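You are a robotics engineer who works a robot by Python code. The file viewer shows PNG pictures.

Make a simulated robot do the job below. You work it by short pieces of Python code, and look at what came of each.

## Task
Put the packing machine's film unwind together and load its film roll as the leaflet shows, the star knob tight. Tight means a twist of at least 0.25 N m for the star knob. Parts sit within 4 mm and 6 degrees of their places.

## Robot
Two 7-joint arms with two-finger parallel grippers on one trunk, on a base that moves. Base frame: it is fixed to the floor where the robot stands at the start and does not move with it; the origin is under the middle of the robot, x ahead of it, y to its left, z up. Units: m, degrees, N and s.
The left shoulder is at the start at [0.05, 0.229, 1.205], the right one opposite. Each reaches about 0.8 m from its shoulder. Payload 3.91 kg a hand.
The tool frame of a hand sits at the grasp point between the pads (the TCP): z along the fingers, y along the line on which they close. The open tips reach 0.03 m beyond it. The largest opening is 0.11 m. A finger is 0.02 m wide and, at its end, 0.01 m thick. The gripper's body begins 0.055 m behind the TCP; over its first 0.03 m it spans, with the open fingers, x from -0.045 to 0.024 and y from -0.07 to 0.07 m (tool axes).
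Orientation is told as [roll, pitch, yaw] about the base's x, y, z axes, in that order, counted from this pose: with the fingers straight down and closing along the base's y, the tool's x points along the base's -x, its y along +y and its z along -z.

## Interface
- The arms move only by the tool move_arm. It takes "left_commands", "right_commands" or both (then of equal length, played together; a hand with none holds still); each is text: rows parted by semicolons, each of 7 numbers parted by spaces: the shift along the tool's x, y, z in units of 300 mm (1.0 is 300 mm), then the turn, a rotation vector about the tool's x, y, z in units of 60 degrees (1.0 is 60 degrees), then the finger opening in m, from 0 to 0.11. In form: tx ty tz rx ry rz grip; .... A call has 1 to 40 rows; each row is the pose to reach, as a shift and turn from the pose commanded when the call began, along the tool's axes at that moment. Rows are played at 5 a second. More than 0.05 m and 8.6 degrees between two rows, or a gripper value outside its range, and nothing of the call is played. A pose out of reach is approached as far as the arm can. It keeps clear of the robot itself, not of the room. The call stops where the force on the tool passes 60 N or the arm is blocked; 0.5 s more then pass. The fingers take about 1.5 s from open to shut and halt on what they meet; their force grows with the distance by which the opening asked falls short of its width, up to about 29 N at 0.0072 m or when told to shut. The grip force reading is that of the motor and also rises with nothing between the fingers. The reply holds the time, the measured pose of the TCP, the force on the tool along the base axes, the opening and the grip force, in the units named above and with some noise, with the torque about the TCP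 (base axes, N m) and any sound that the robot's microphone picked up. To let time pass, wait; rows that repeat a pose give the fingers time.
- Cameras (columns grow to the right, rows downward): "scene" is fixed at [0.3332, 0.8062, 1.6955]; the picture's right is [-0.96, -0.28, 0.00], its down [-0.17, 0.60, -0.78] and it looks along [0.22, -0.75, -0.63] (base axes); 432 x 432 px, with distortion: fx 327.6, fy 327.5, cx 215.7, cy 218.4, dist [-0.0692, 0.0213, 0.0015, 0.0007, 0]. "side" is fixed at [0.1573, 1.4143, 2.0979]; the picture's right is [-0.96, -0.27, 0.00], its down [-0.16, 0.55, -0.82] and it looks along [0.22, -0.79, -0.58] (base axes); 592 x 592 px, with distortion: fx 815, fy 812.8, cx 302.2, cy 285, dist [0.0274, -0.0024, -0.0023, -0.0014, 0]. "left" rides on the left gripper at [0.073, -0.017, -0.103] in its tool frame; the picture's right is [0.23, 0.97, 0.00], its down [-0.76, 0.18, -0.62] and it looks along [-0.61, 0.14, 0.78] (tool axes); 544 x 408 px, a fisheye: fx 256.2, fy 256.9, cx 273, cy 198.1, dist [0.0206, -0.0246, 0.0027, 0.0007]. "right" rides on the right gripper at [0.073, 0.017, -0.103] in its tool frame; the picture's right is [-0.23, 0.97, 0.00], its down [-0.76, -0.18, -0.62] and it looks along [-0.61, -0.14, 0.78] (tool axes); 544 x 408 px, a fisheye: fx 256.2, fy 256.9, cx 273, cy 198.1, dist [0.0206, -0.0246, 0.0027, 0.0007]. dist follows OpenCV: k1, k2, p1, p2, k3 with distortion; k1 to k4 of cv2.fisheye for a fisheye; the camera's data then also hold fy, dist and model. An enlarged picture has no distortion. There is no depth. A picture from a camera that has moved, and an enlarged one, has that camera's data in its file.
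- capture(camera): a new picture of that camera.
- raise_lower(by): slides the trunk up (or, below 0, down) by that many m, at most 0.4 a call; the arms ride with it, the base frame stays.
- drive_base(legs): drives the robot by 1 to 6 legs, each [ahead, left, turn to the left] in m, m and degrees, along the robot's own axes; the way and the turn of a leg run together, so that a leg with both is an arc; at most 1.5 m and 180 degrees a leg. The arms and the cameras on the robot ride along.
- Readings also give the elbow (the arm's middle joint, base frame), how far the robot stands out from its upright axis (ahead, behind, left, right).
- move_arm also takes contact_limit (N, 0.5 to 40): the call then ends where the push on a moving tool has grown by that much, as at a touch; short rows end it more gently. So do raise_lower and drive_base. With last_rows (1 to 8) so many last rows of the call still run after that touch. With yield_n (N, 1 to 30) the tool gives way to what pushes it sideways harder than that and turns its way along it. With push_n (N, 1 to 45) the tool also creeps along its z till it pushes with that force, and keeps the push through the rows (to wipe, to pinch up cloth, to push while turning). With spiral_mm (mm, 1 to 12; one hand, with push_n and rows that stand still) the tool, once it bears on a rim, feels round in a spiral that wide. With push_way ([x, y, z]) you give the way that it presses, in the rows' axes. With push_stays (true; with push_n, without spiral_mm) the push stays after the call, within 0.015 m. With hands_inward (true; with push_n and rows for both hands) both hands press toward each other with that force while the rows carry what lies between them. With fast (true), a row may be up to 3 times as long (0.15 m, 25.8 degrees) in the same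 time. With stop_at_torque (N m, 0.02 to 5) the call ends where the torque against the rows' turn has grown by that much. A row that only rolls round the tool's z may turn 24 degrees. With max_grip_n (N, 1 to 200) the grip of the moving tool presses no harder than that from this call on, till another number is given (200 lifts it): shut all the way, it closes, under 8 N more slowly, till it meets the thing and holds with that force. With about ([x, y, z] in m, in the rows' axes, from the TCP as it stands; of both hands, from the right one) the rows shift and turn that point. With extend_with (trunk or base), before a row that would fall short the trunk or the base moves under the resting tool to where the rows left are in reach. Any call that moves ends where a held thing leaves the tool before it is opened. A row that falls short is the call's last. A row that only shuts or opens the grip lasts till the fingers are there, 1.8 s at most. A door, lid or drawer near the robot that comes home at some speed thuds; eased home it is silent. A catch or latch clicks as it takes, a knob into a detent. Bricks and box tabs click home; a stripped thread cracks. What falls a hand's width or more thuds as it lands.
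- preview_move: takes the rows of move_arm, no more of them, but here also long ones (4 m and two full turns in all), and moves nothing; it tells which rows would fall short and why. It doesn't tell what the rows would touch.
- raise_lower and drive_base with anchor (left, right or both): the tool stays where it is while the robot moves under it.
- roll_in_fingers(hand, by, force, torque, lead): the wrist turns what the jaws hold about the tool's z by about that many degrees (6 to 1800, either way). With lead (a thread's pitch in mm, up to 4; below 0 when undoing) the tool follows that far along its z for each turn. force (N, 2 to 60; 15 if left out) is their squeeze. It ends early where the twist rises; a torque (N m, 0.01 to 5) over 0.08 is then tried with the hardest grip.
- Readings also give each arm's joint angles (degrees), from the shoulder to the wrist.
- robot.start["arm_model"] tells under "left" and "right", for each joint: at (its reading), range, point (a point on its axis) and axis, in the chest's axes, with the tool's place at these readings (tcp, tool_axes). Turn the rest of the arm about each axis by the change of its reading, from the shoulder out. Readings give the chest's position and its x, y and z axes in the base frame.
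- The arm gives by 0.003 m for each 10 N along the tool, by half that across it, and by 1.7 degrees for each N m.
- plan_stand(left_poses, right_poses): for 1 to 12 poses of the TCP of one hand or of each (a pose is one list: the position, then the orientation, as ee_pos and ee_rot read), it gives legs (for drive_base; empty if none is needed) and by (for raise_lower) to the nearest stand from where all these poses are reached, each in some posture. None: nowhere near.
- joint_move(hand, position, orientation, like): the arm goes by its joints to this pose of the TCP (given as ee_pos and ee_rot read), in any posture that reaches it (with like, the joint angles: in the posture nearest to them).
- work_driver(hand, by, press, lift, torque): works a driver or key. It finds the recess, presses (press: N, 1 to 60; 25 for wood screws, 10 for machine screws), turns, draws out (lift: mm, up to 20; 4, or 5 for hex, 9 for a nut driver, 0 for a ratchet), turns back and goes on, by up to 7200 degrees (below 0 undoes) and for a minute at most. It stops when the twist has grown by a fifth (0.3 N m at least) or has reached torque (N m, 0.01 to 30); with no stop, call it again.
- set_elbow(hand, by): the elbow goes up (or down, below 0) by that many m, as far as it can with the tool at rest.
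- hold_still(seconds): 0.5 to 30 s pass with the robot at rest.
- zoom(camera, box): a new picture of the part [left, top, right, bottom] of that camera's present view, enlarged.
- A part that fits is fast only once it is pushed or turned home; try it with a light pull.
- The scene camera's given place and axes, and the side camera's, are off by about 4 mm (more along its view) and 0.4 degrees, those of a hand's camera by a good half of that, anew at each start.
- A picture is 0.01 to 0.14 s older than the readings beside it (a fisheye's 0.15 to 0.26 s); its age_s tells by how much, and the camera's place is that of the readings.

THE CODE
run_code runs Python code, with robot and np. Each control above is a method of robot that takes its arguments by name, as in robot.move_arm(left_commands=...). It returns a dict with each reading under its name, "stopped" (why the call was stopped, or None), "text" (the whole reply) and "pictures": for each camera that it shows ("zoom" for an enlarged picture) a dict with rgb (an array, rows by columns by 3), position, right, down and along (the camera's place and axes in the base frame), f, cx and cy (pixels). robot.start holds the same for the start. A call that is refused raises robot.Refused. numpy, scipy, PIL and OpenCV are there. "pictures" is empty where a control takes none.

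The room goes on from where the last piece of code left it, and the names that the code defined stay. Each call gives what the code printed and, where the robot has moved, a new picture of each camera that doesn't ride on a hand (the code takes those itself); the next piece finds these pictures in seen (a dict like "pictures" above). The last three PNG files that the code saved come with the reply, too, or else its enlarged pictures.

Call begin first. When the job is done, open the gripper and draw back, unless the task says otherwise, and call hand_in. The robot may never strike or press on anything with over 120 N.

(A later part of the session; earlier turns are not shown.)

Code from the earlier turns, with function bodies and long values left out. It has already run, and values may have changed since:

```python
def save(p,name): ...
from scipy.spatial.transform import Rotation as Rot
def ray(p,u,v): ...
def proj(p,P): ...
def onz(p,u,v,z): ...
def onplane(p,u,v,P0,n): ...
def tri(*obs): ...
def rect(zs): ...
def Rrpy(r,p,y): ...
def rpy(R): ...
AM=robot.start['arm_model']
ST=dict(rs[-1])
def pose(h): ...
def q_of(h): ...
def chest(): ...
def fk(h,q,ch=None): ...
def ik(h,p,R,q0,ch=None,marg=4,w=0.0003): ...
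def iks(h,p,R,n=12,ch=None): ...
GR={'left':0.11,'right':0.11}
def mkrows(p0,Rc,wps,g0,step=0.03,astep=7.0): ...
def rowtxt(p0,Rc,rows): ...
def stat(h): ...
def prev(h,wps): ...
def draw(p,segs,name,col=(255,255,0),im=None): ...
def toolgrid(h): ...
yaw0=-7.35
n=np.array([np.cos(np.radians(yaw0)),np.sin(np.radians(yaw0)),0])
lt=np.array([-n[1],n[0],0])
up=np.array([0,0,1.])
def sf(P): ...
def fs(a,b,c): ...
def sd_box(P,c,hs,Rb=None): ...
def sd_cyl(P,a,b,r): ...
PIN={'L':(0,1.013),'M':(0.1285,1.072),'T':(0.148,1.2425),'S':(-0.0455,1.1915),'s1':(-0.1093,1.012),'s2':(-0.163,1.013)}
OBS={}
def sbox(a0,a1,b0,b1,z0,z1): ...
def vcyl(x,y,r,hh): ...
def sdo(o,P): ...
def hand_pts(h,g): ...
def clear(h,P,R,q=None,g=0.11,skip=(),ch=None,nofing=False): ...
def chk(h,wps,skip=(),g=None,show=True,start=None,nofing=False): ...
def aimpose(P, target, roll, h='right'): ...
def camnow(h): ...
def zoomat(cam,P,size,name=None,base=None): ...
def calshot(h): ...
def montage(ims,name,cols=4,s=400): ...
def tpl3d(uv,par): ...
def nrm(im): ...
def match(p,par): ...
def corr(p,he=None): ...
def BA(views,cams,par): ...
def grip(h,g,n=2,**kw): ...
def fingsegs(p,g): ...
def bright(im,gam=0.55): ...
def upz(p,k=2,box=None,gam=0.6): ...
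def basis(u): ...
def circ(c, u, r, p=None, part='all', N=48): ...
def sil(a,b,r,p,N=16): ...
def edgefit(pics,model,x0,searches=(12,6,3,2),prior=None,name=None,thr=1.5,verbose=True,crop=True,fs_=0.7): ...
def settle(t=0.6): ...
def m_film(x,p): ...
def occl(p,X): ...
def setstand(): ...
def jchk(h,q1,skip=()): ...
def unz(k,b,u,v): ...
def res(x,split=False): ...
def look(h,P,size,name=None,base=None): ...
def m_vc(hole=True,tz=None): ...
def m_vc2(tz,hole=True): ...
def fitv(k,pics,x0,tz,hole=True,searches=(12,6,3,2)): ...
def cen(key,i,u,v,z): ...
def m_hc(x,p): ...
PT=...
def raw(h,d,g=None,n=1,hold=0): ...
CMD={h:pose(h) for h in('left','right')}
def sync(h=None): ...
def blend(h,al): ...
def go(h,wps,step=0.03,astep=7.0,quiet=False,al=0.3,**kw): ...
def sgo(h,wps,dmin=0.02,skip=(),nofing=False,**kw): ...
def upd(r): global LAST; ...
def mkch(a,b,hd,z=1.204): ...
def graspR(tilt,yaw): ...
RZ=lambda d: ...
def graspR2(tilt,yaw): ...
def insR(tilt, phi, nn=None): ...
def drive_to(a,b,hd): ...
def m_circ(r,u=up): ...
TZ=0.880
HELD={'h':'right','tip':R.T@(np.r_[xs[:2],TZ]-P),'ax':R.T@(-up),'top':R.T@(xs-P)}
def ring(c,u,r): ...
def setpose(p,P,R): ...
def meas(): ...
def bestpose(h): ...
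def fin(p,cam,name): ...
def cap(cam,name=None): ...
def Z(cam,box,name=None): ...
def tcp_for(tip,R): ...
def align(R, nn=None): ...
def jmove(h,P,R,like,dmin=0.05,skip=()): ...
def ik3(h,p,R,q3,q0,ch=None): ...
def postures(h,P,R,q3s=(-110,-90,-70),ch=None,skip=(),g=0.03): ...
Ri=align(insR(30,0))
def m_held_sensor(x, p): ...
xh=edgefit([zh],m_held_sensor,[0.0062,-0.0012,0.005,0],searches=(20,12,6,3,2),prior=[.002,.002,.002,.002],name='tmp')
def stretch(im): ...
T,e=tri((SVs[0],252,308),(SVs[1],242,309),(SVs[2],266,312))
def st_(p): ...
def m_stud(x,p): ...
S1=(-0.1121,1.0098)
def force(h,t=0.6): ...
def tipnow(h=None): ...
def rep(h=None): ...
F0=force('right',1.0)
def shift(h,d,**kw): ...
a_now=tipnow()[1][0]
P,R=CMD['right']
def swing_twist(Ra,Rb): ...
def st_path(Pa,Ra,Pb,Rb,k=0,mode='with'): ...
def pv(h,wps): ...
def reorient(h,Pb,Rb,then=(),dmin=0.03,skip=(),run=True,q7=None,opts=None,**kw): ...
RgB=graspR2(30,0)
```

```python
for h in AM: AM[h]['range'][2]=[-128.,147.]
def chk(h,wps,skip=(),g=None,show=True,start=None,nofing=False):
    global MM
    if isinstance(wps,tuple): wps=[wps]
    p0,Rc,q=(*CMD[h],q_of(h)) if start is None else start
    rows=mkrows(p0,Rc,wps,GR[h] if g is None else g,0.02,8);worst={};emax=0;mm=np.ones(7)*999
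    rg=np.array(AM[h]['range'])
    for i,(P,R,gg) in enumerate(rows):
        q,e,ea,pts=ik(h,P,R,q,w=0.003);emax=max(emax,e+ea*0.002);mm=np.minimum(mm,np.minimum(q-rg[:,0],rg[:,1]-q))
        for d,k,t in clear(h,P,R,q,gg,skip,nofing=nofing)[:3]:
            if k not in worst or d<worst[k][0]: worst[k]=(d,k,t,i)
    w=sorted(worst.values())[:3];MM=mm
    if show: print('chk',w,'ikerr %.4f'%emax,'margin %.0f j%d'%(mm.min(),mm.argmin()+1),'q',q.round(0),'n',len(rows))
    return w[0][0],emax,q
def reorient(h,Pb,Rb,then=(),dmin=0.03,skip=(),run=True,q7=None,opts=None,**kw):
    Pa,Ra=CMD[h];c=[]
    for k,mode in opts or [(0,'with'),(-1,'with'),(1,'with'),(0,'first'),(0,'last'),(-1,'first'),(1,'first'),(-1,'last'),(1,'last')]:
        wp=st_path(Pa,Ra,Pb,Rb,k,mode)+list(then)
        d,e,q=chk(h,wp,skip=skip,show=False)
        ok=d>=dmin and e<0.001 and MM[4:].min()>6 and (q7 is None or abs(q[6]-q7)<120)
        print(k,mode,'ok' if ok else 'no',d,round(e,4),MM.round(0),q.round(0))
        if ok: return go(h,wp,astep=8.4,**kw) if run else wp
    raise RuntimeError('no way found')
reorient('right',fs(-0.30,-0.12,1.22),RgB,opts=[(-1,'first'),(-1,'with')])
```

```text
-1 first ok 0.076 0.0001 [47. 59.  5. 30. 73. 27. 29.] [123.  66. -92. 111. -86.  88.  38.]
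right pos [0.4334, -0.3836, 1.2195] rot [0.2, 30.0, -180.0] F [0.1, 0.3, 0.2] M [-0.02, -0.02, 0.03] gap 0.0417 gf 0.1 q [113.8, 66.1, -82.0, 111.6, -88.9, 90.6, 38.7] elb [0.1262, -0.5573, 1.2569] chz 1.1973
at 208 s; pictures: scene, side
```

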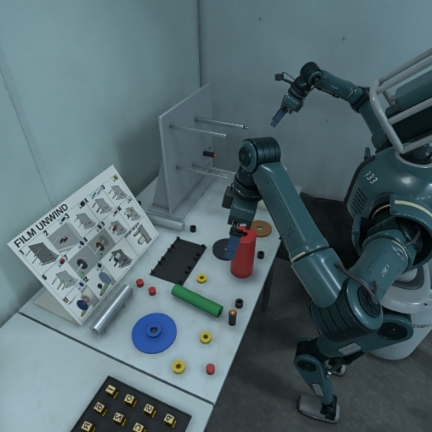

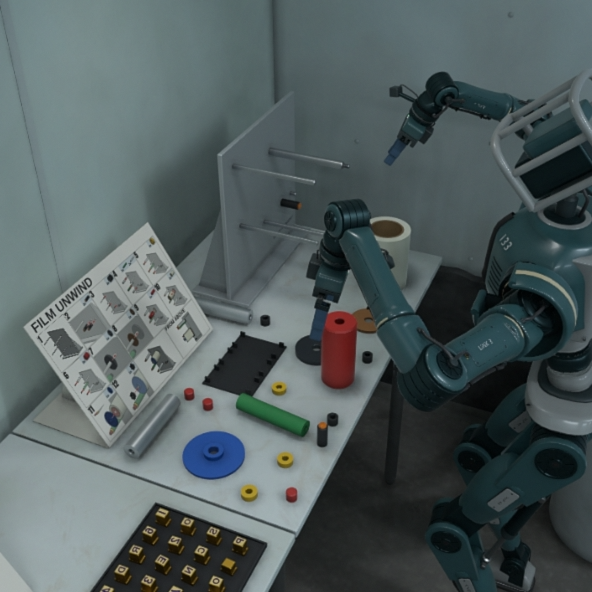

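```python
drive_to(-0.78,0.57,yaw0)
Rg=graspR2(30,10);G=np.array([*PT['sensB'][:2],TZ+0.031])
sgo('right',[(G-0.018*Rg[:,2]+[0,0,0.25],Rg,0.042),(G-0.018*Rg[:,2]+[0,0,0.07],Rg)],dmin=0.02)
settle();b=cap('right','a');za=look('right',G,0.07,base=b)
xs=edgefit([za],m_circ(0.011),G+[0,0,0.0155],searches=(25,12,6,3,2),name='tmp',prior=[.005,.005,.002]);print(xs)
```

```text
base [-0.7798  0.5658  1.197 ] -7.69 [0.0417, 0.3598, -7.8]
left pos [0.47, 0.6638, 1.22] rot [0.0, -10.3, 2.4] F [0.4, 0.1, -0.5] M [0.03, 0.0, -0.02] gap 0.1093 gf 0.2 q [126.3, 72.9, -91.2, 109.9, -75.4, 110.7, -130.9] elb [0.2496, 0.8534, 1.2604] chz 1.197
right pos [0.4651, 0.0045, 1.2178] rot [0.1, 30.1, -179.9] F [0.5, 1.1, 0.3] M [0.02, -0.01, 0.03] gap 0.0417 gf 0.1 q [113.7, 66.1, -82.0, 111.6, -88.9, 90.4, 38.6] elb [0.1582, -0.169, 1.2544] chz 1.197
chk [(0.036, 'sensB', 'finger', 23), (0.062, 'green', 'finger', 23), (0.073, 'spC', 'finger', 23)] ikerr 0.0000 margin 17 j4 q [  96.   24. -103.  127. -123.   77.   91.] n 24
right pos [0.4275, 0.2902, 0.9967] rot [0.1, 30.2, -170.0] F [-0.2, 0.5, -1.0] M [0.03, 0.0, 0.01] gap 0.0417 gf 0.1 q [95.2, 23.5, -103.3, 126.3, -123.5, 77.3, 91.5] elb [0.3404, -0.0185, 1.2228] chz 1.2012
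fit n,medres [(72, 0.07)]
[0.436  0.2886 0.9266]
at 216 s; pictures: scene, side, a.png, tmp.png
```

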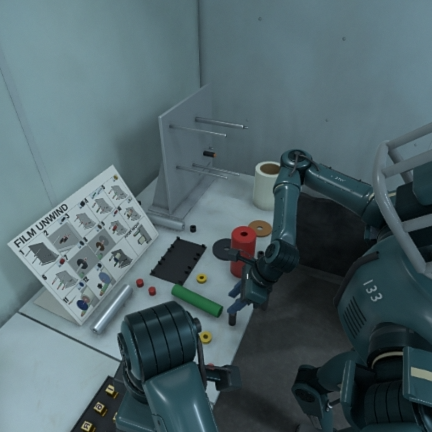

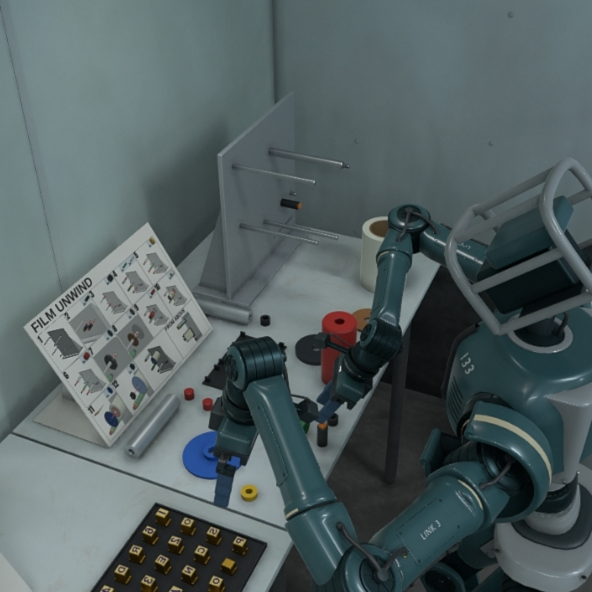

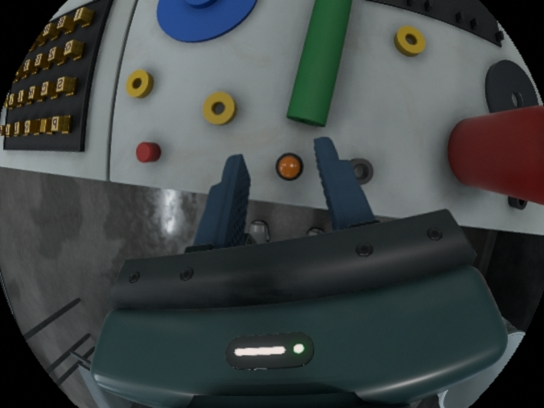

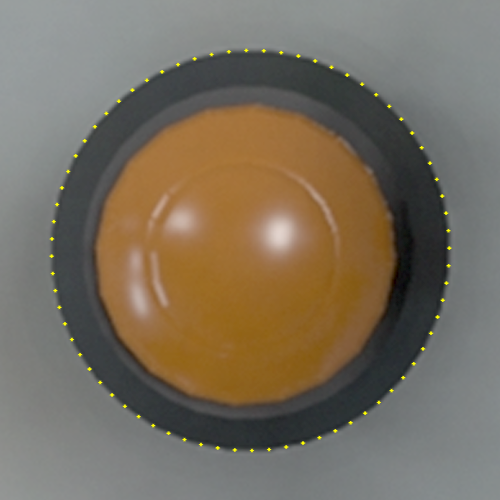

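```python
G=np.array([xs[0],xs[1],xs[2]-0.0155]);Pg=G-0.018*Rg[:,2]
sgo('right',[(Pg+[0,0,0.05],Rg,0.042),(Pg,Rg)],dmin=0.008,skip=('sensB',),step=0.01,al=0)
settle();za=look('right',xs,0.05)
xs=edgefit([za],m_circ(0.011),xs,searches=(20,8,4,2));P,R=CMD['right'];e=R.T@(np.r_[xs[:2],G[2]]-P);print(xs,'in tool',e)
assert abs(e[1])<0.0015
grip('right',0.028,1);grip('right',0.0,4);settle();stat('right')
za=look('right',xs,0.05);xs=edgefit([za],m_circ(0.011),xs,searches=(12,6,3,2),name='tmp');P,R=CMD['right']
HELD={'h':'right','ax':R.T@(-up),'top':R.T@(xs-P)};HELD['tip']=HELD['top']+0.0468*HELD['ax'];print(HELD)
del OBS['sensB']
go('right',[(Pg+[0,0,0.02],Rg)],step=0.01,quiet=True)
sgo('right',[(Pg+[0,0,0.10],Rg),(Pg+[0,-0.03,0.28],Rg),(fs(-0.32,0.30,1.22),graspR2(30,0))],dmin=0.01)
```

```text
chk [(0.017, 'green', 'finger', 3), (0.017, 'table', 'finger', 3), (0.019, 'spC', 'finger', 3)] ikerr 0.0000 margin 18 j3 q [  87.   23. -110.  123. -136.   74.   95.] n 4
right pos [0.4272, 0.2869, 0.9283] rot [0.1, 30.2, -169.9] F [-0.1, 0.4, 0.2] M [0.01, 0.01, -0.02] gap 0.0417 gf 0.0 q [87.0, 22.7, -109.9, 123.4, -135.6, 74.2, 94.2] elb [0.34, -0.0169, 1.1809] chz 1.2012
fit n,medres [(72, 0.11)]
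[0.4375 0.2895 0.9263] in tool [ 0.0014 -0.0006  0.0188]
right pos [0.4271, 0.2868, 0.9283] rot [0.2, 30.2, -170.0] F [0.0, 0.1, 0.7] M [0.01, 0.01, -0.03] gap 0.0205 gf 29.3 q [87.0, 22.7, -109.9, 123.3, -135.6, 74.2, 94.2] elb [0.34, -0.0169, 1.1809] chz 1.2013
fit n,medres [(70, 0.18)]
{'h': 'right', 'ax': array([-0.5  , -0.   ,  0.866]), 'top': array([0.009 , 0.0001, 0.0057]), 'tip': array([-0.0144,  0.0001,  0.0462])}
chk [(0.039, 'green', 'finger', 0), (0.057, 'spC', 'finger', 0), (0.057, 'table', 'finger', 0)] ikerr 0.0000 margin 16 j4 q [114.  62. -82. 113. -89.  91.  44.] n 26
right pos [0.4684, 0.0364, 1.2208] rot [0.4, 30.1, -179.8] F [-0.3, 0.0, 0.7] M [0.03, 0.03, 0.0] gap 0.0204 gf 28.9 q [112.6, 62.1, -80.9, 113.4, -89.9, 91.0, 44.1] elb [0.1763, -0.1562, 1.2672] chz 1.2011
at 226 s; pictures: scene, side, tmp.png
```

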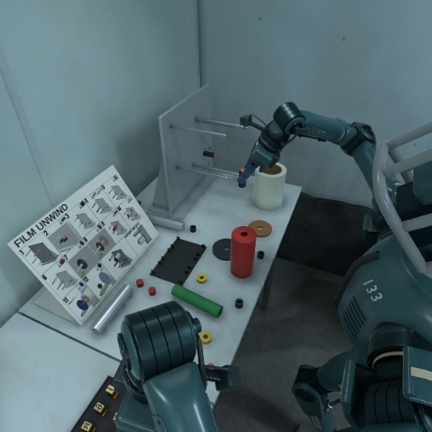

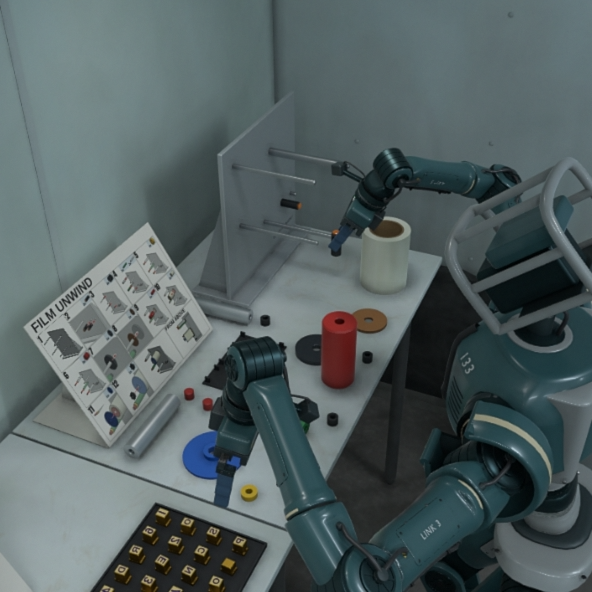

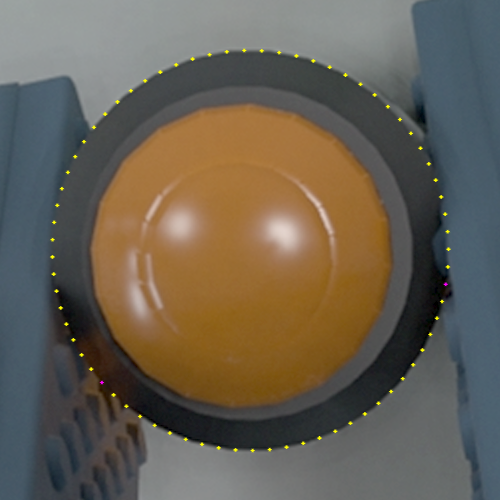

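```python
drive_to(-0.76,0.17,yaw0)
Ri=align(insR(30,0))
reorient('right',fs(-0.2,-0.24,1.14),Ri,then=[(tcp_for(fs(-0.06,-0.21,1.07),Ri),Ri)],opts=[(1,'last'),(1,'with')],dmin=0.04)
SVs=[];PIN['s2']=(-0.166,1.0098)
for db,dz in[(-0.04,0.05),(-0.04,-0.025),(-0.035,0.0)]:
    sgo('right',(tcp_for(fs(-0.04,PIN['s2'][0]+db,1.01+dz),Ri),Ri),dmin=0.015,step=0.015,quiet=True);settle()
    SVs.append(look('right',fs(-0.007,*PIN['s2']),0.03))
save(np.hstack([stretch(z['rgb']) for z in SVs]),'m.png')
```

```text
base [-0.7595  0.1695  1.2026] -7.78 [0.0151, -0.0402, -7.6]
left pos [0.4396, 0.2684, 1.2202] rot [0.1, -10.3, 2.3] F [-1.1, -0.3, 0.3] M [0.01, 0.05, -0.02] gap 0.1093 gf 0.1 q [125.9, 73.3, -91.4, 110.5, -75.8, 110.1, -130.9] elb [0.2242, 0.4584, 1.265] chz 1.2026
right pos [0.4367, -0.3598, 1.2204] rot [-0.1, 30.0, 179.9] F [-0.3, -0.7, -0.9] M [0.02, -0.03, -0.02] gap 0.0204 gf 28.6 q [112.5, 62.1, -80.8, 113.1, -89.6, 90.9, 44.0] elb [0.1451, -0.5553, 1.267] chz 1.2026
1 last ok 0.075 0.0001 [60. 60. 28. 27. 68. 32. 22.] [ 78.  62. -97.  69.  37.  30. 140.]
right pos [0.6132, -0.5056, 1.0707] rot [90.0, -0.3, -67.4] F [0.2, -0.4, 0.2] M [0.02, 0.05, -0.03] gap 0.0204 gf 29.4 q [74.0, 62.1, -92.1, 68.7, 34.2, 29.2, 140.6] elb [0.1539, -0.5527, 1.1638] chz 1.2079
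chk [(0.058, 'plate', 'finger', 1), (0.068, 'pins2', 'finger', 1), (0.083, 'sens1', 'finger', 1)] ikerr 0.0000 margin 29 j7 q [ 74.  57. -93.  61.  33.  32. 143.] n 2
chk [(0.036, 'table', 'body', 3), (0.058, 'pins2', 'finger', 1), (0.058, 'plate', 'finger', 1)] ikerr 0.0000 margin 31 j7 q [ 65.  50. -91.  50.  37.  40. 137.] n 4
chk [(0.048, 'table', 'body', 0), (0.055, 'pins2', 'finger', 1), (0.058, 'plate', 'finger', 0)] ikerr 0.0000 margin 34 j7 q [ 67.  53. -90.  55.  36.  36. 138.] n 2
at 246 s; pictures: scene, side, m.png
```

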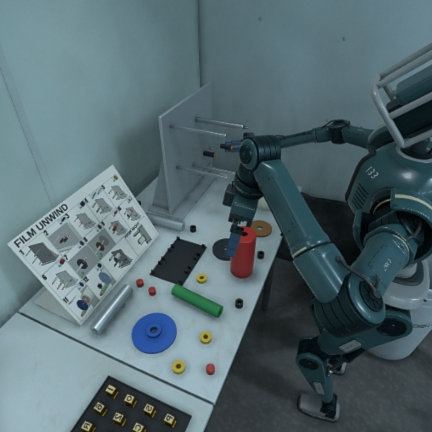

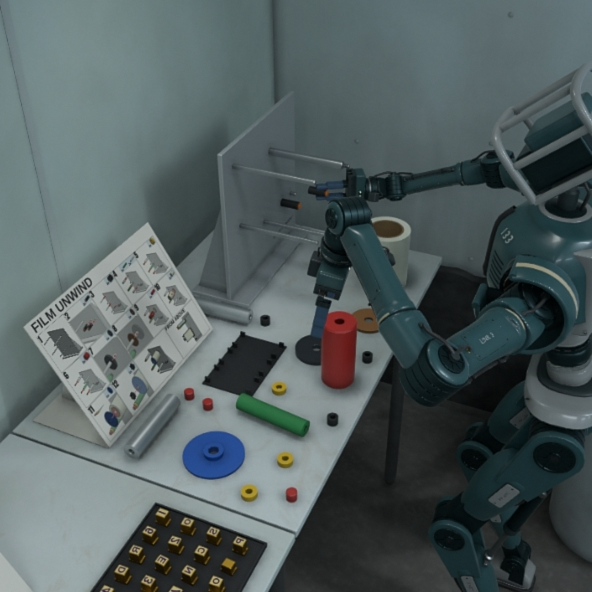

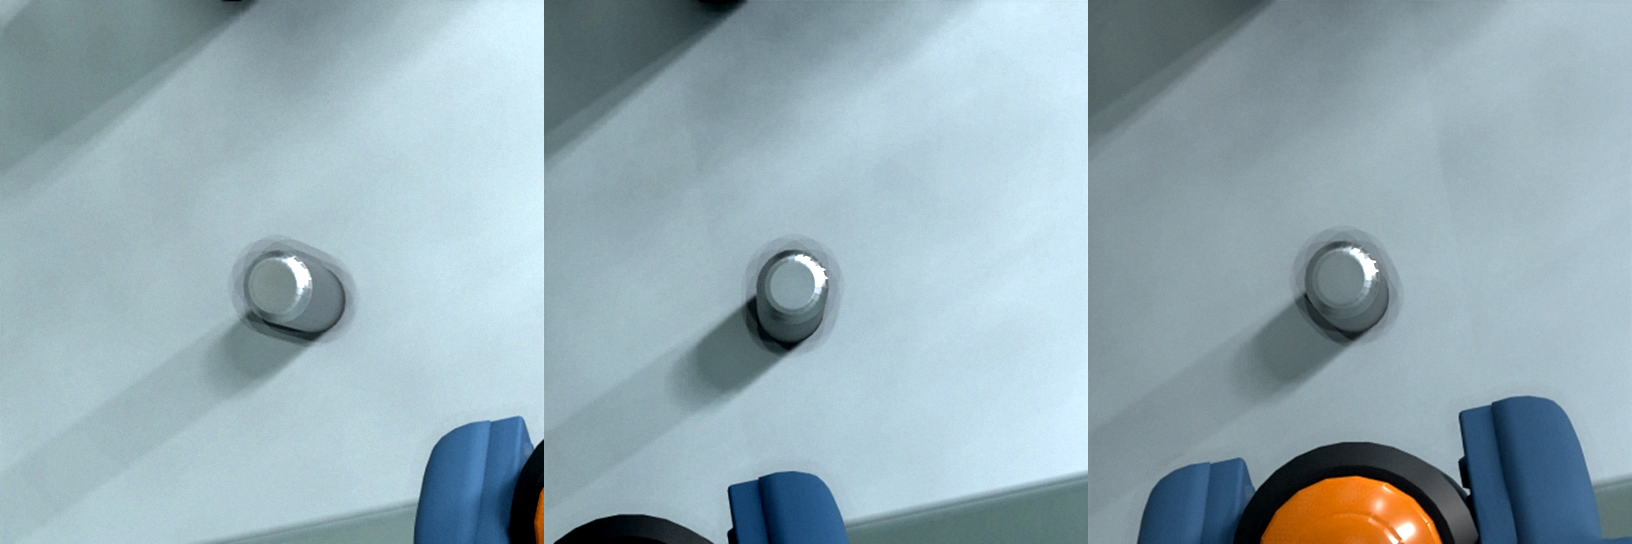

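```python
T,e=tri((SVs[0],273,284),(SVs[1],793-544,282),(SVs[2],1340-1088,275));print(sf(T),e)
P,R=CMD['right'];zh=look('right',P+R@HELD['top'],0.04)
xh=edgefit([zh],m_held_sensor,[*HELD['top'],0],searches=(12,6,3,2),prior=[.002,.002,.002,.002]);print(xh,HELD['top'])
assert np.linalg.norm(xh[:3]-HELD['top'])<0.002
HELD['tip']=xh[:3]+HELD['ax']*0.0468
aT=sf(T)[0];S2=tuple(sf(T)[1:])
sgo('right',[(tcp_for(fs(aT-0.021,*S2),Ri),Ri),(tcp_for(fs(aT-0.008,*S2),Ri),Ri)],dmin=0.012,step=0.01,al=0)
F0=force('right',1.0)
go('right',(tcp_for(fs(aT+0.022,*S2),Ri),Ri),step=0.002,contact_limit=6,al=0,quiet=True);rep()
zs=look('side',T,0.1,'s')
```

```text
[-0.0117 -0.1647  1.0087] [0.0003, 0.0003, 0.0006]
fit n,medres [(69, 0.24)]
[ 0.0089 -0.      0.0059 -0.0002] [0.009  0.0001 0.0057]
chk [(0.023, 'pins2', 'finger', 2), (0.03, 'sens1', 'finger', 2), (0.037, 'plate', 'finger', 2)] ikerr 0.0000 margin 36 j7 q [ 67.  48. -88.  54.  36.  32. 136.] n 3
right pos [0.6578, -0.4685, 1.0102] rot [90.1, 0.1, -67.5] F [0.7, 0.5, 0.1] M [0.02, -0.01, -0.01] gap 0.0204 gf 28.6 q [66.6, 48.3, -88.0, 54.3, 36.1, 31.8, 135.7] elb [0.2056, -0.5152, 1.1198] chz 1.2079
STOPPED: stopped in row 13 (right hand): the force on the tool changed by as much as was asked; the commanded pose now lies on the row's line, as far along as the tool g
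  >> heard: snap
tip meas [ 0.0024 -0.1655  1.01  ] cmd [ 0.0024 -0.1647  1.0087] F(n,l,z) [ 0.6 -2.9  1.5] M [ 0.01 -0.07 -0.01] gap 0.0204
at 252 s; pictures: scene, side, s.png
```

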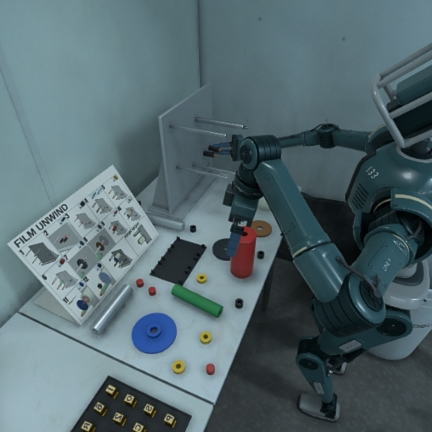

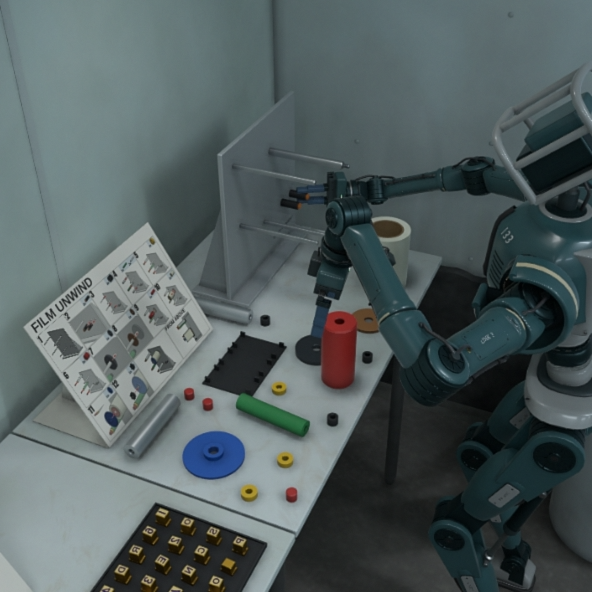

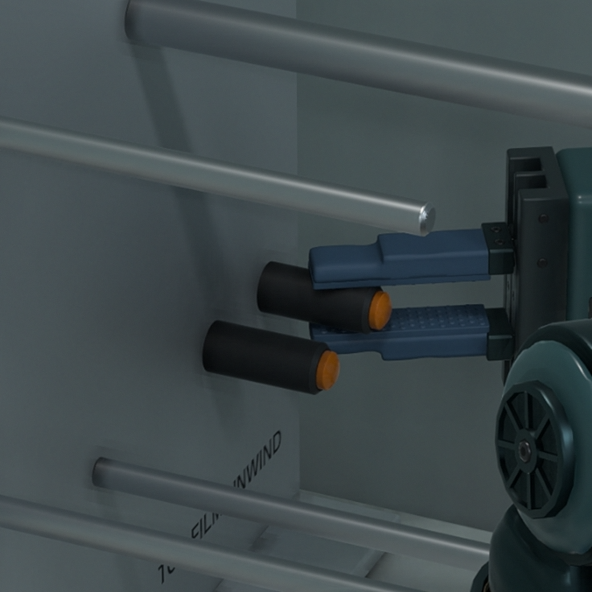

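```python
shift('right',0.004*n,step=0.001,contact_limit=10);rep()
am,ac=[v[0] for v in tipnow()]
shift('right',(am-ac-0.0022)*n,step=0.001);rep()
shift('right',0.002*n,step=0.001)
grip('right',0.042,3);rep()
P,R=CMD['right']
sgo('right',[(P-0.03*R[:,2]-0.01*n,R),(fs(-0.2,-0.24,1.14),Ri)],dmin=0.012,step=0.015,skip=('pins2','plate'))
OBS['sens2']=('cyl',fs(-0.05,*S2),fs(0.004,*S2),0.011)
settle();zs=look('side',T,0.1,'s')
```

```text
STOPPED: stopped in row 4 (right hand): the force on the tool changed by as much as was asked; the commanded pose now lies on the row's line, as far along as the tool go
tip meas [ 0.0024 -0.1656  1.01  ] cmd [ 0.0024 -0.1647  1.0087] F(n,l,z) [-3.4 -1.9  1.8] M [ 0.02 -0.09 -0.03] gap 0.0204
tip meas [ 0.0024 -0.1655  1.0099] cmd [ 0.0002 -0.1647  1.0087] F(n,l,z) [ 3.2 -3.5  1.5] M [-0.03 -0.03 -0.06] gap 0.0204
tip meas [ 0.004  -0.1648  1.009 ] cmd [ 0.0022 -0.1647  1.0087] F(n,l,z) [ 0.4  0.1 -0.2] M [0.   0.   0.01] gap 0.0421
chk [(0.042, 'sens1', 'finger', 0), (0.057, 'pins1', 'finger', 0), (0.059, 'table', 'body', 0)] ikerr 0.0000 margin 21 j7 q [ 79.  83. -90.  93.  25.  23. 151.] n 12
right pos [0.5192, -0.5161, 1.1407] rot [90.1, 0.1, -67.3] F [0.2, 0.2, -1.1] M [0.0, -0.01, 0.04] gap 0.0421 gf 0.0 q [78.5, 82.9, -89.3, 92.7, 24.5, 23.1, 151.8] elb [0.0526, -0.5818, 1.1966] chz 1.2068
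at 262 s; pictures: scene, side, s.png
```

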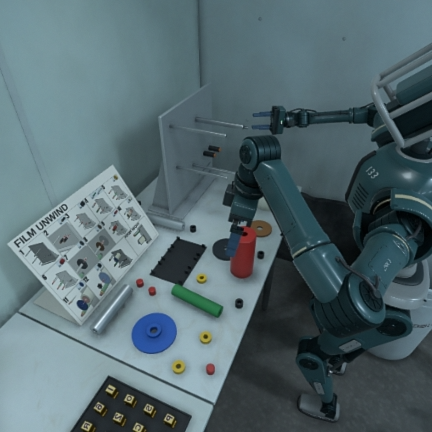

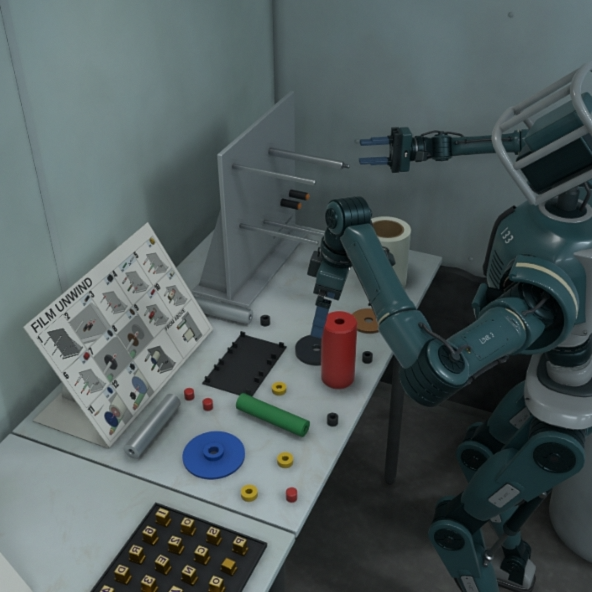

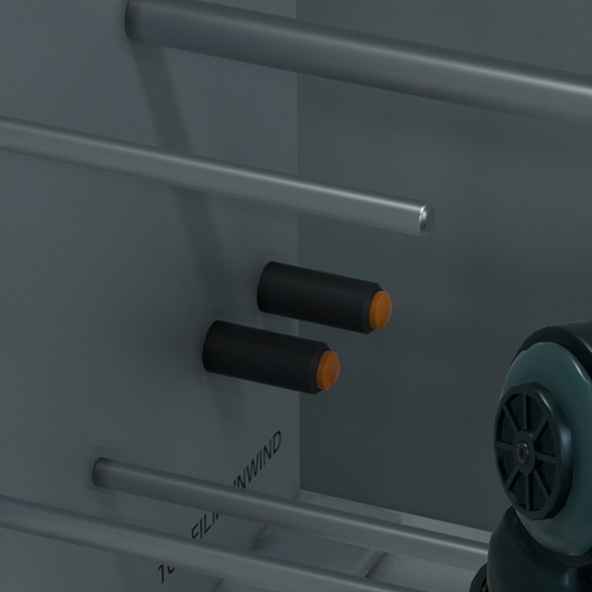

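```python
Rd=Rrpy(0,0,yaw0)
GR['right']=0.06
reorient('right',fs(-0.33,-0.12,1.18),Rd,opts=[(-1,'first'),(0,'first'),(-1,'with')],dmin=0.04)
settle();b=cap('right','a');fA=look('right',[0.4294,-0.3068,0.98],0.2,base=b)
sgo('right',(fs(-0.32,-0.04,1.15),Rd));settle();b2=cap('right');fB=look('right',[0.4294,-0.3068,0.98],0.2,base=b2)
xf=edgefit([fA,fB],m_film,[0.431,-0.307,1.035,0.061,0.044,0.039,0.880],name='fit',prior=[.01,.01,.01,.003,.003,.003,.0002]);print(xf,sf(xf[:3]))
print(sf(onz(b,*proj(b,fs(-0.429,-0.214,TZ))[0],TZ)));draw(b,[[fs(-0.429,0.2,TZ),fs(-0.429,0.0,TZ),fs(-0.429,-0.1,TZ),fs(-0.429,-0.214,TZ),fs(-0.3,-0.214,TZ),fs(-0.1,-0.214,TZ)]],'a')
```

```text
-1 first no 0.091 0.0359 [65. 63. 40. 36. 66.  4.  4.] [ 105.   57.  -79.  101.  -77.  111. -133.]
0 first no 0.091 0.1435 [ 39.  60.   4.  42. 112.  14.   4.] [ 129.   47. -124.   72.  -52.  101.  168.]
-1 with ok 0.085 0.0 [61. 60. 34. 36. 82.  6. 22.] [ 109.   57.  -84.  101.  -75.  109. -134.]
right pos [0.4068, -0.3804, 1.1808] rot [-0.2, 0.1, -7.0] F [-0.4, 0.2, 0.3] M [-0.04, 0.02, 0.02] gap 0.0603 gf 0.0 q [108.2, 57.2, -84.3, 100.9, -75.7, 108.6, -134.2] elb [0.1727, -0.5405, 1.2724] chz 1.2117
chk [(0.069, 'pinS', 'body', 4), (0.077, 'film', 'finger', 4), (0.15, 'pinT', 'body', 4)] ikerr 0.0000 margin 8 j6 q [ 105.   47.  -86.  103.  -77.  102. -123.] n 5
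right pos [0.4275, -0.2999, 1.1498] rot [-0.1, 0.1, -7.2] F [0.1, -0.8, 0.3] M [0.0, 0.0, -0.01] gap 0.0603 gf 0.1 q [104.7, 46.6, -86.1, 102.3, -76.7, 102.2, -123.1] elb [0.2213, -0.51, 1.2716] chz 1.2127
fit n,medres [(182, 0.27), (195, 0.21)]
[ 0.4292 -0.307   1.0438  0.0589  0.0426  0.0376  0.8928] [-0.3153 -0.0448  1.0438]
[-0.429 -0.214  0.88 ]
at 276 s; pictures: scene, side, fit.png, a.png
```

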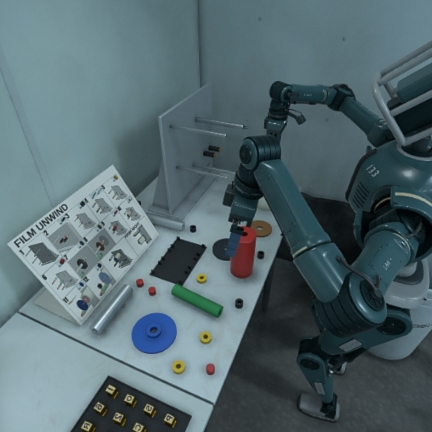

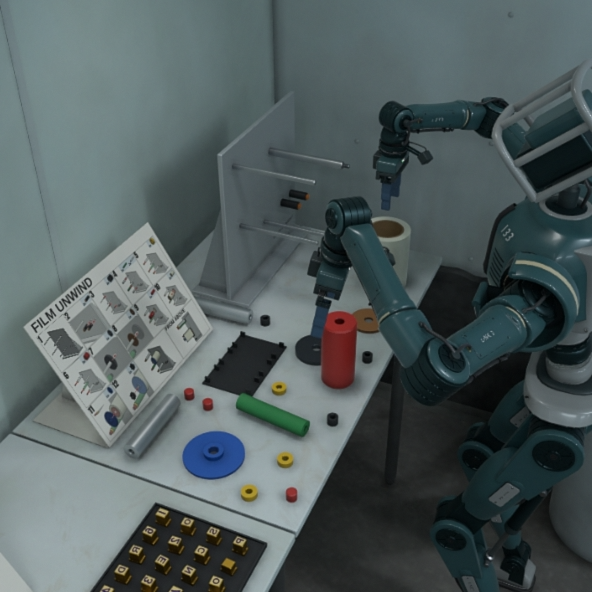

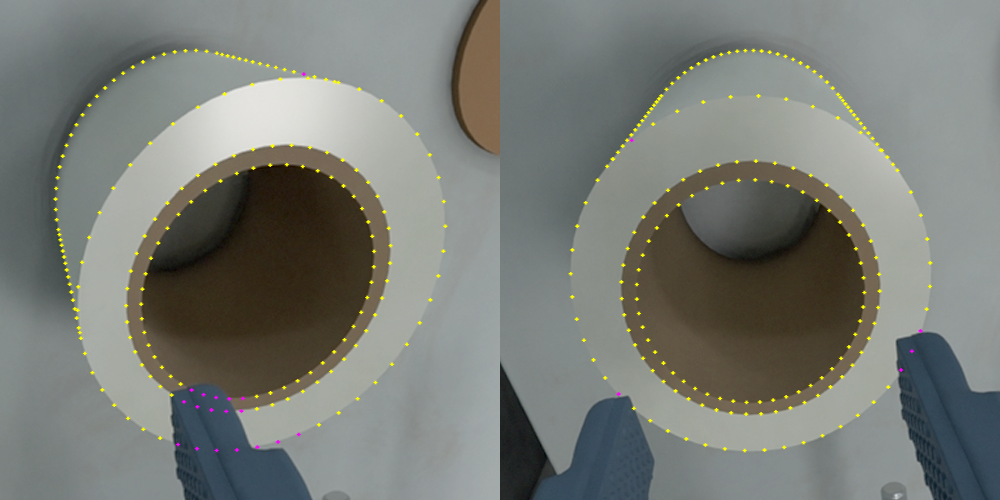

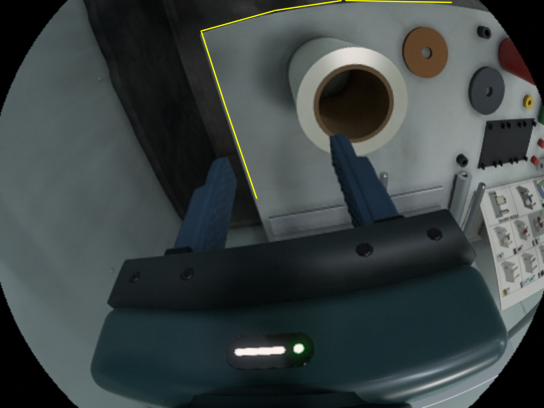

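```python
c=np.array(xf[:3]);zs=look('side',[c[0],c[1],0.96],0.2);zs2=look('scene',[c[0],c[1],0.96],0.2)
ims=[]
for z in(zs,zs2):
    u=upz(z,592/z['rgb'].shape[0],None,0.7);ims.append(draw(u,[ring(c,up,xf[3]),ring(c,up,xf[5]),ring([c[0],c[1],0.880],up,xf[3])],None))
montage(ims,'s',2,592)
xf2=edgefit([zs,zs2],m_film,[*xf[:6],0.881],searches=(8,5,3,2),prior=[.01,.01,.01,.0003,.003,.003,.01],name='fit');print(xf2)
```

```text
fit n,medres [(97, 0.28), (33, 0.77)]
[ 0.4243 -0.2715  1.0628  0.0579  0.0399  0.0399  0.9048]
at 276 s; pictures: s.png, fit.png
```

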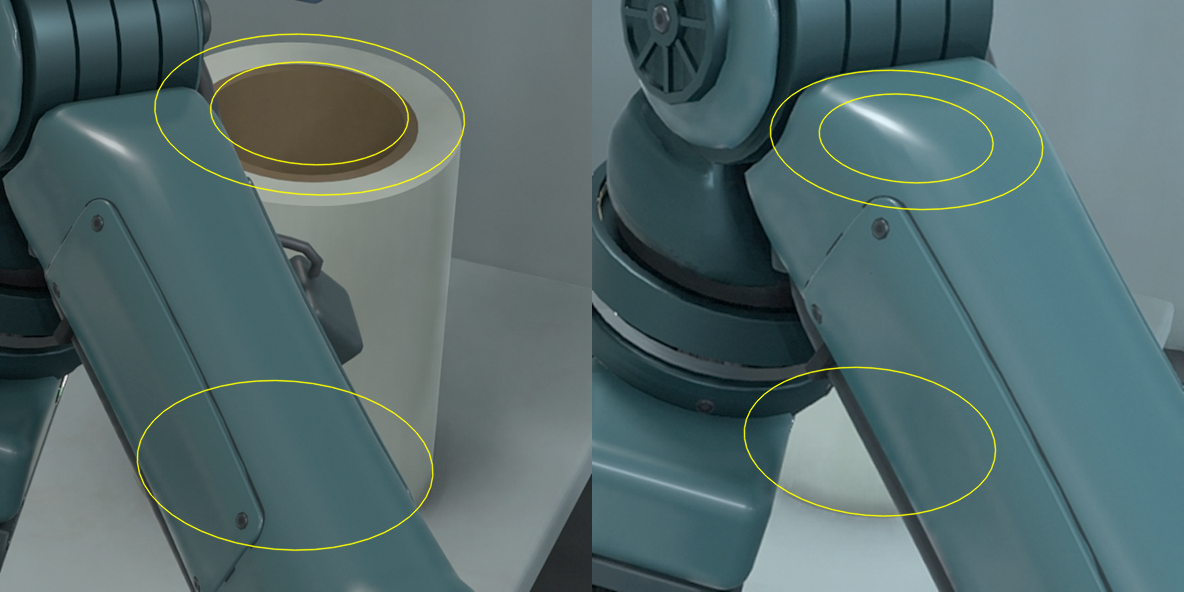

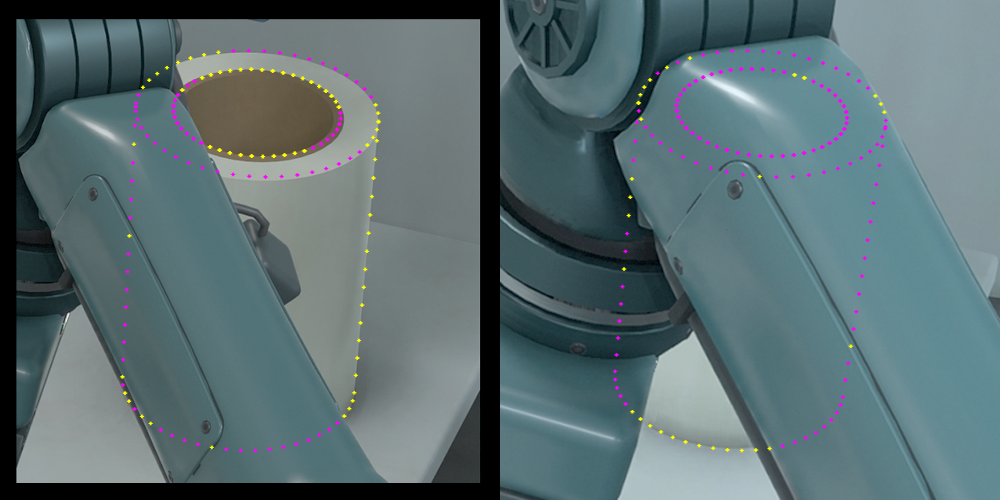

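```python
Cf=np.array([0.4295,-0.3065,1.038]);Pw=Cf+0.049*lt
OBS['film']=vcyl(*Cf[:2],0.0605,0.158)
sgo('right',[(Pw+[0,0,0.06],Rd,0.05)],al=0)
settle();fC=look('right',Cf,0.14)
def m_ftop(x,p): return [circ(np.array(x[:3]),up,r_) for r_ in(0.0602,0.0434,0.0383)]
xt=edgefit([fC],m_ftop,Cf,name='fit');print(xt)
Cf=xt.copy();Pw=Cf+0.049*lt
go('right',(Pw-[0,0,0.022],Rd),step=0.01,contact_limit=4,al=0)
assert not LAST['stopped']
F0=force('right');grip('right',0.03,1);grip('right',0.0,4);print(force('right')-F0);stat('right')
go('right',(Pw+[0,0,-0.002],Rd),step=0.004,al=0);print(force('right')-F0,ST['right_moment'])
fD=look('right',Cf,0.16,'b')
```

```text
chk [(0.03, 'film', 'finger', 3), (0.063, 'pinS', 'body', 3), (0.119, 'pinL', 'finger', 3)] ikerr 0.0000 margin 14 j6 q [ 100.   41.  -89.  104.  -81.   96. -117.] n 4
right pos [0.4368, -0.2568, 1.0986] rot [-0.1, 0.0, -7.2] F [-0.7, 0.7, 0.9] M [-0.02, -0.02, -0.02] gap 0.0502 gf 0.0 q [99.3, 40.9, -88.2, 103.2, -81.2, 96.2, -117.7] elb [0.2513, -0.4894, 1.2548] chz 1.2126
fit n,medres [(118, 0.21)]
[ 0.4304 -0.3068  1.0389]
right pos [0.4376, -0.2589, 1.0176] rot [0.0, 0.0, -7.2] F [0.0, 0.1, -1.2] M [-0.02, -0.01, -0.01] gap 0.0502 gf 0.0 q [91.8, 41.7, -93.5, 104.9, -89.2, 87.5, -117.4] elb [0.2511, -0.496, 1.2204] chz 1.2129
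[0.0045 0.4341 0.15  ]
right pos [0.4377, -0.2587, 1.0176] rot [0.0, 0.0, -7.1] F [-0.2, 0.9, 0.5] M [0.01, -0.02, 0.06] gap 0.0226 gf 29.0 q [91.8, 41.7, -93.5, 104.9, -89.2, 87.5, -117.5] elb [0.2511, -0.496, 1.2204] chz 1.2129
right pos [0.4372, -0.2584, 1.0375] rot [0.0, 0.0, -7.3] F [0.4, -0.3, -10.1] M [0.47, -0.04, 0.01] gap 0.0226 gf 29.2 q [93.7, 41.8, -92.0, 105.0, -87.2, 89.7, -117.3] elb [0.248, -0.4953, 1.2286] chz 1.2131
[ 0.0761 -0.4338 -9.44  ] [0.48, -0.04, 0.0]
at 286 s; pictures: scene, side, fit.png, b.png
```

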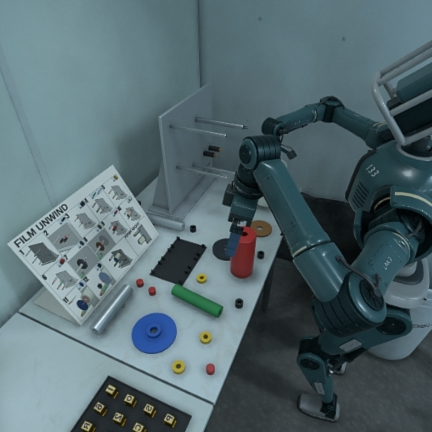

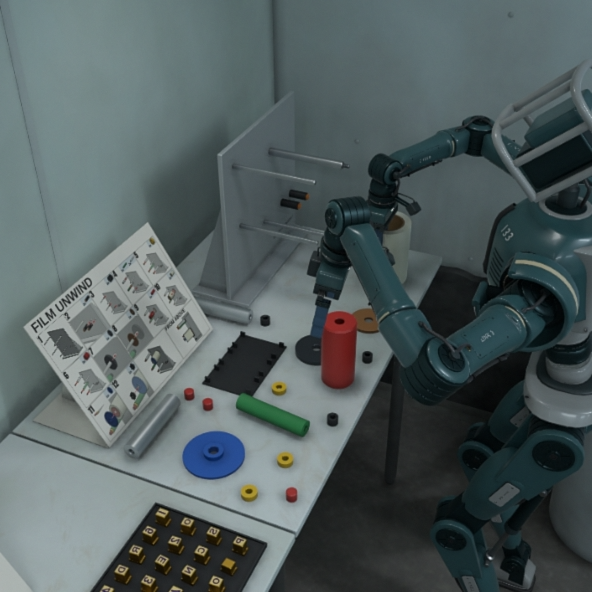

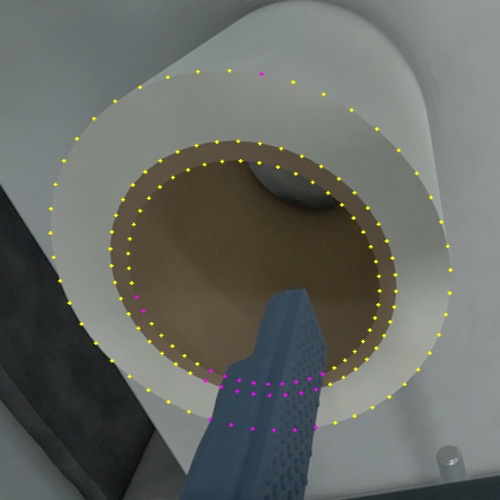

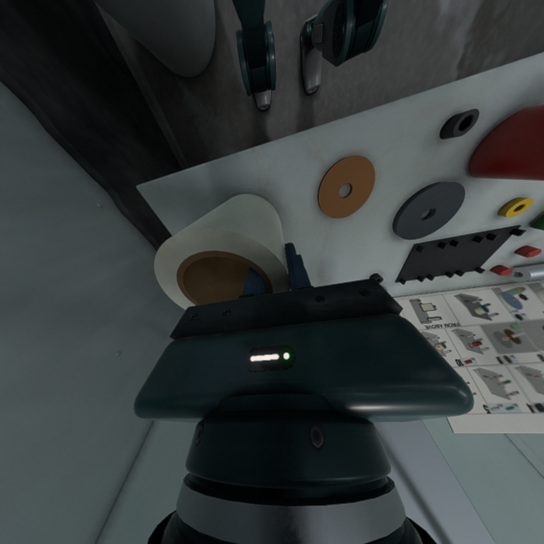

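```python
Cn=fs(-0.352,-0.143,Cf[2]);Pn=Cn+0.049*lt
sgo('right',(Pn+[0,0,-0.002],Rd),skip=('film',),step=0.012,al=0)
go('right',(Pn+[0,0,-0.028],Rd),step=0.003,contact_limit=11,al=0);print(force('right')-F0,ST['right_moment'],CMD['right'][0]-Pn)
```

```text
chk [(0.065, 'pinS', 'wrist', 0), (0.107, 'pinL', 'body', 0), (0.12, 'pinM', 'body', 0)] ikerr 0.0000 margin 25 j6 q [  94.   61.  -92.  115.  -88.   90. -127.] n 6
right pos [0.3863, -0.3527, 1.0355] rot [0.0, 0.0, -7.3] F [-0.6, 0.0, -10.0] M [0.46, -0.05, -0.01] gap 0.0226 gf 29.3 q [93.2, 61.5, -91.2, 115.1, -88.0, 90.7, -126.9] elb [0.1626, -0.5527, 1.2209] chz 1.2131
STOPPED: stopped in row 9 (right hand): the force on the tool changed by as much as was asked; the commanded pose now lies on the row's line, as far along as the tool go
right pos [0.3872, -0.3517, 1.0172] rot [-0.1, 0.1, -7.2] F [-0.1, -0.5, -8.4] M [0.4, 0.03, 0.0] gap 0.0226 gf 28.9 q [90.8, 61.0, -92.1, 114.8, -90.2, 88.6, -126.7] elb [0.1622, -0.5535, 1.2186] chz 1.213
[-0.001  -0.0707 -7.61  ] [0.41, -0.01, 0.02] [ 0.      0.     -0.0217]
at 291 s; pictures: scene, side
```

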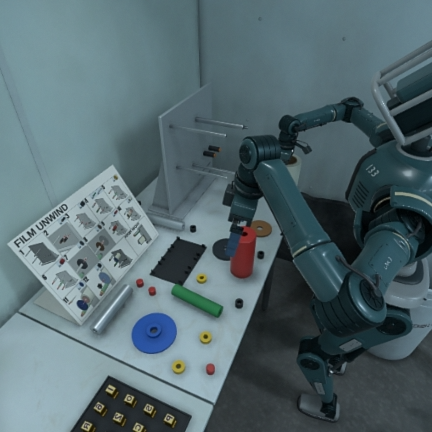

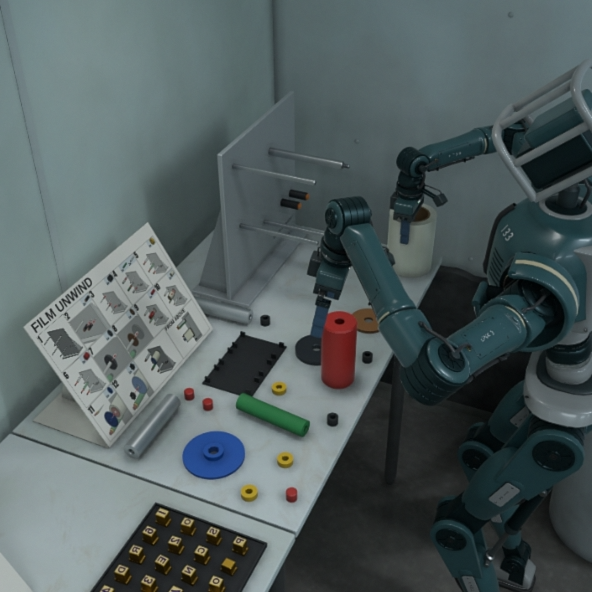

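```python
shift('right',[0,0,-0.002],step=0.001);print(force('right')-F0,ST['right_moment'])
grip('right',0.03,2);grip('right',0.048,2);print(force('right')-F0)
shift('right',[0,0,0.10],step=0.015,contact_limit=4)
settle();fC=look('right',Cn,0.14);xt=edgefit([fC],m_ftop,Cn,name='fit');print(xt,sf(xt))
Cf=xt.copy();OBS['film']=vcyl(*Cf[:2],0.0605,0.159)
```

```text
[-0.5491 -1.3715 -3.24  ] [0.4, 0.06, 0.03]
[ 0.0873 -0.1299 -0.07  ]
fit n,medres [(123, 0.15)]
[ 0.3803 -0.4001  1.0389] [-0.3519 -0.1434  1.0389]
at 300 s; pictures: scene, side, fit.png
```

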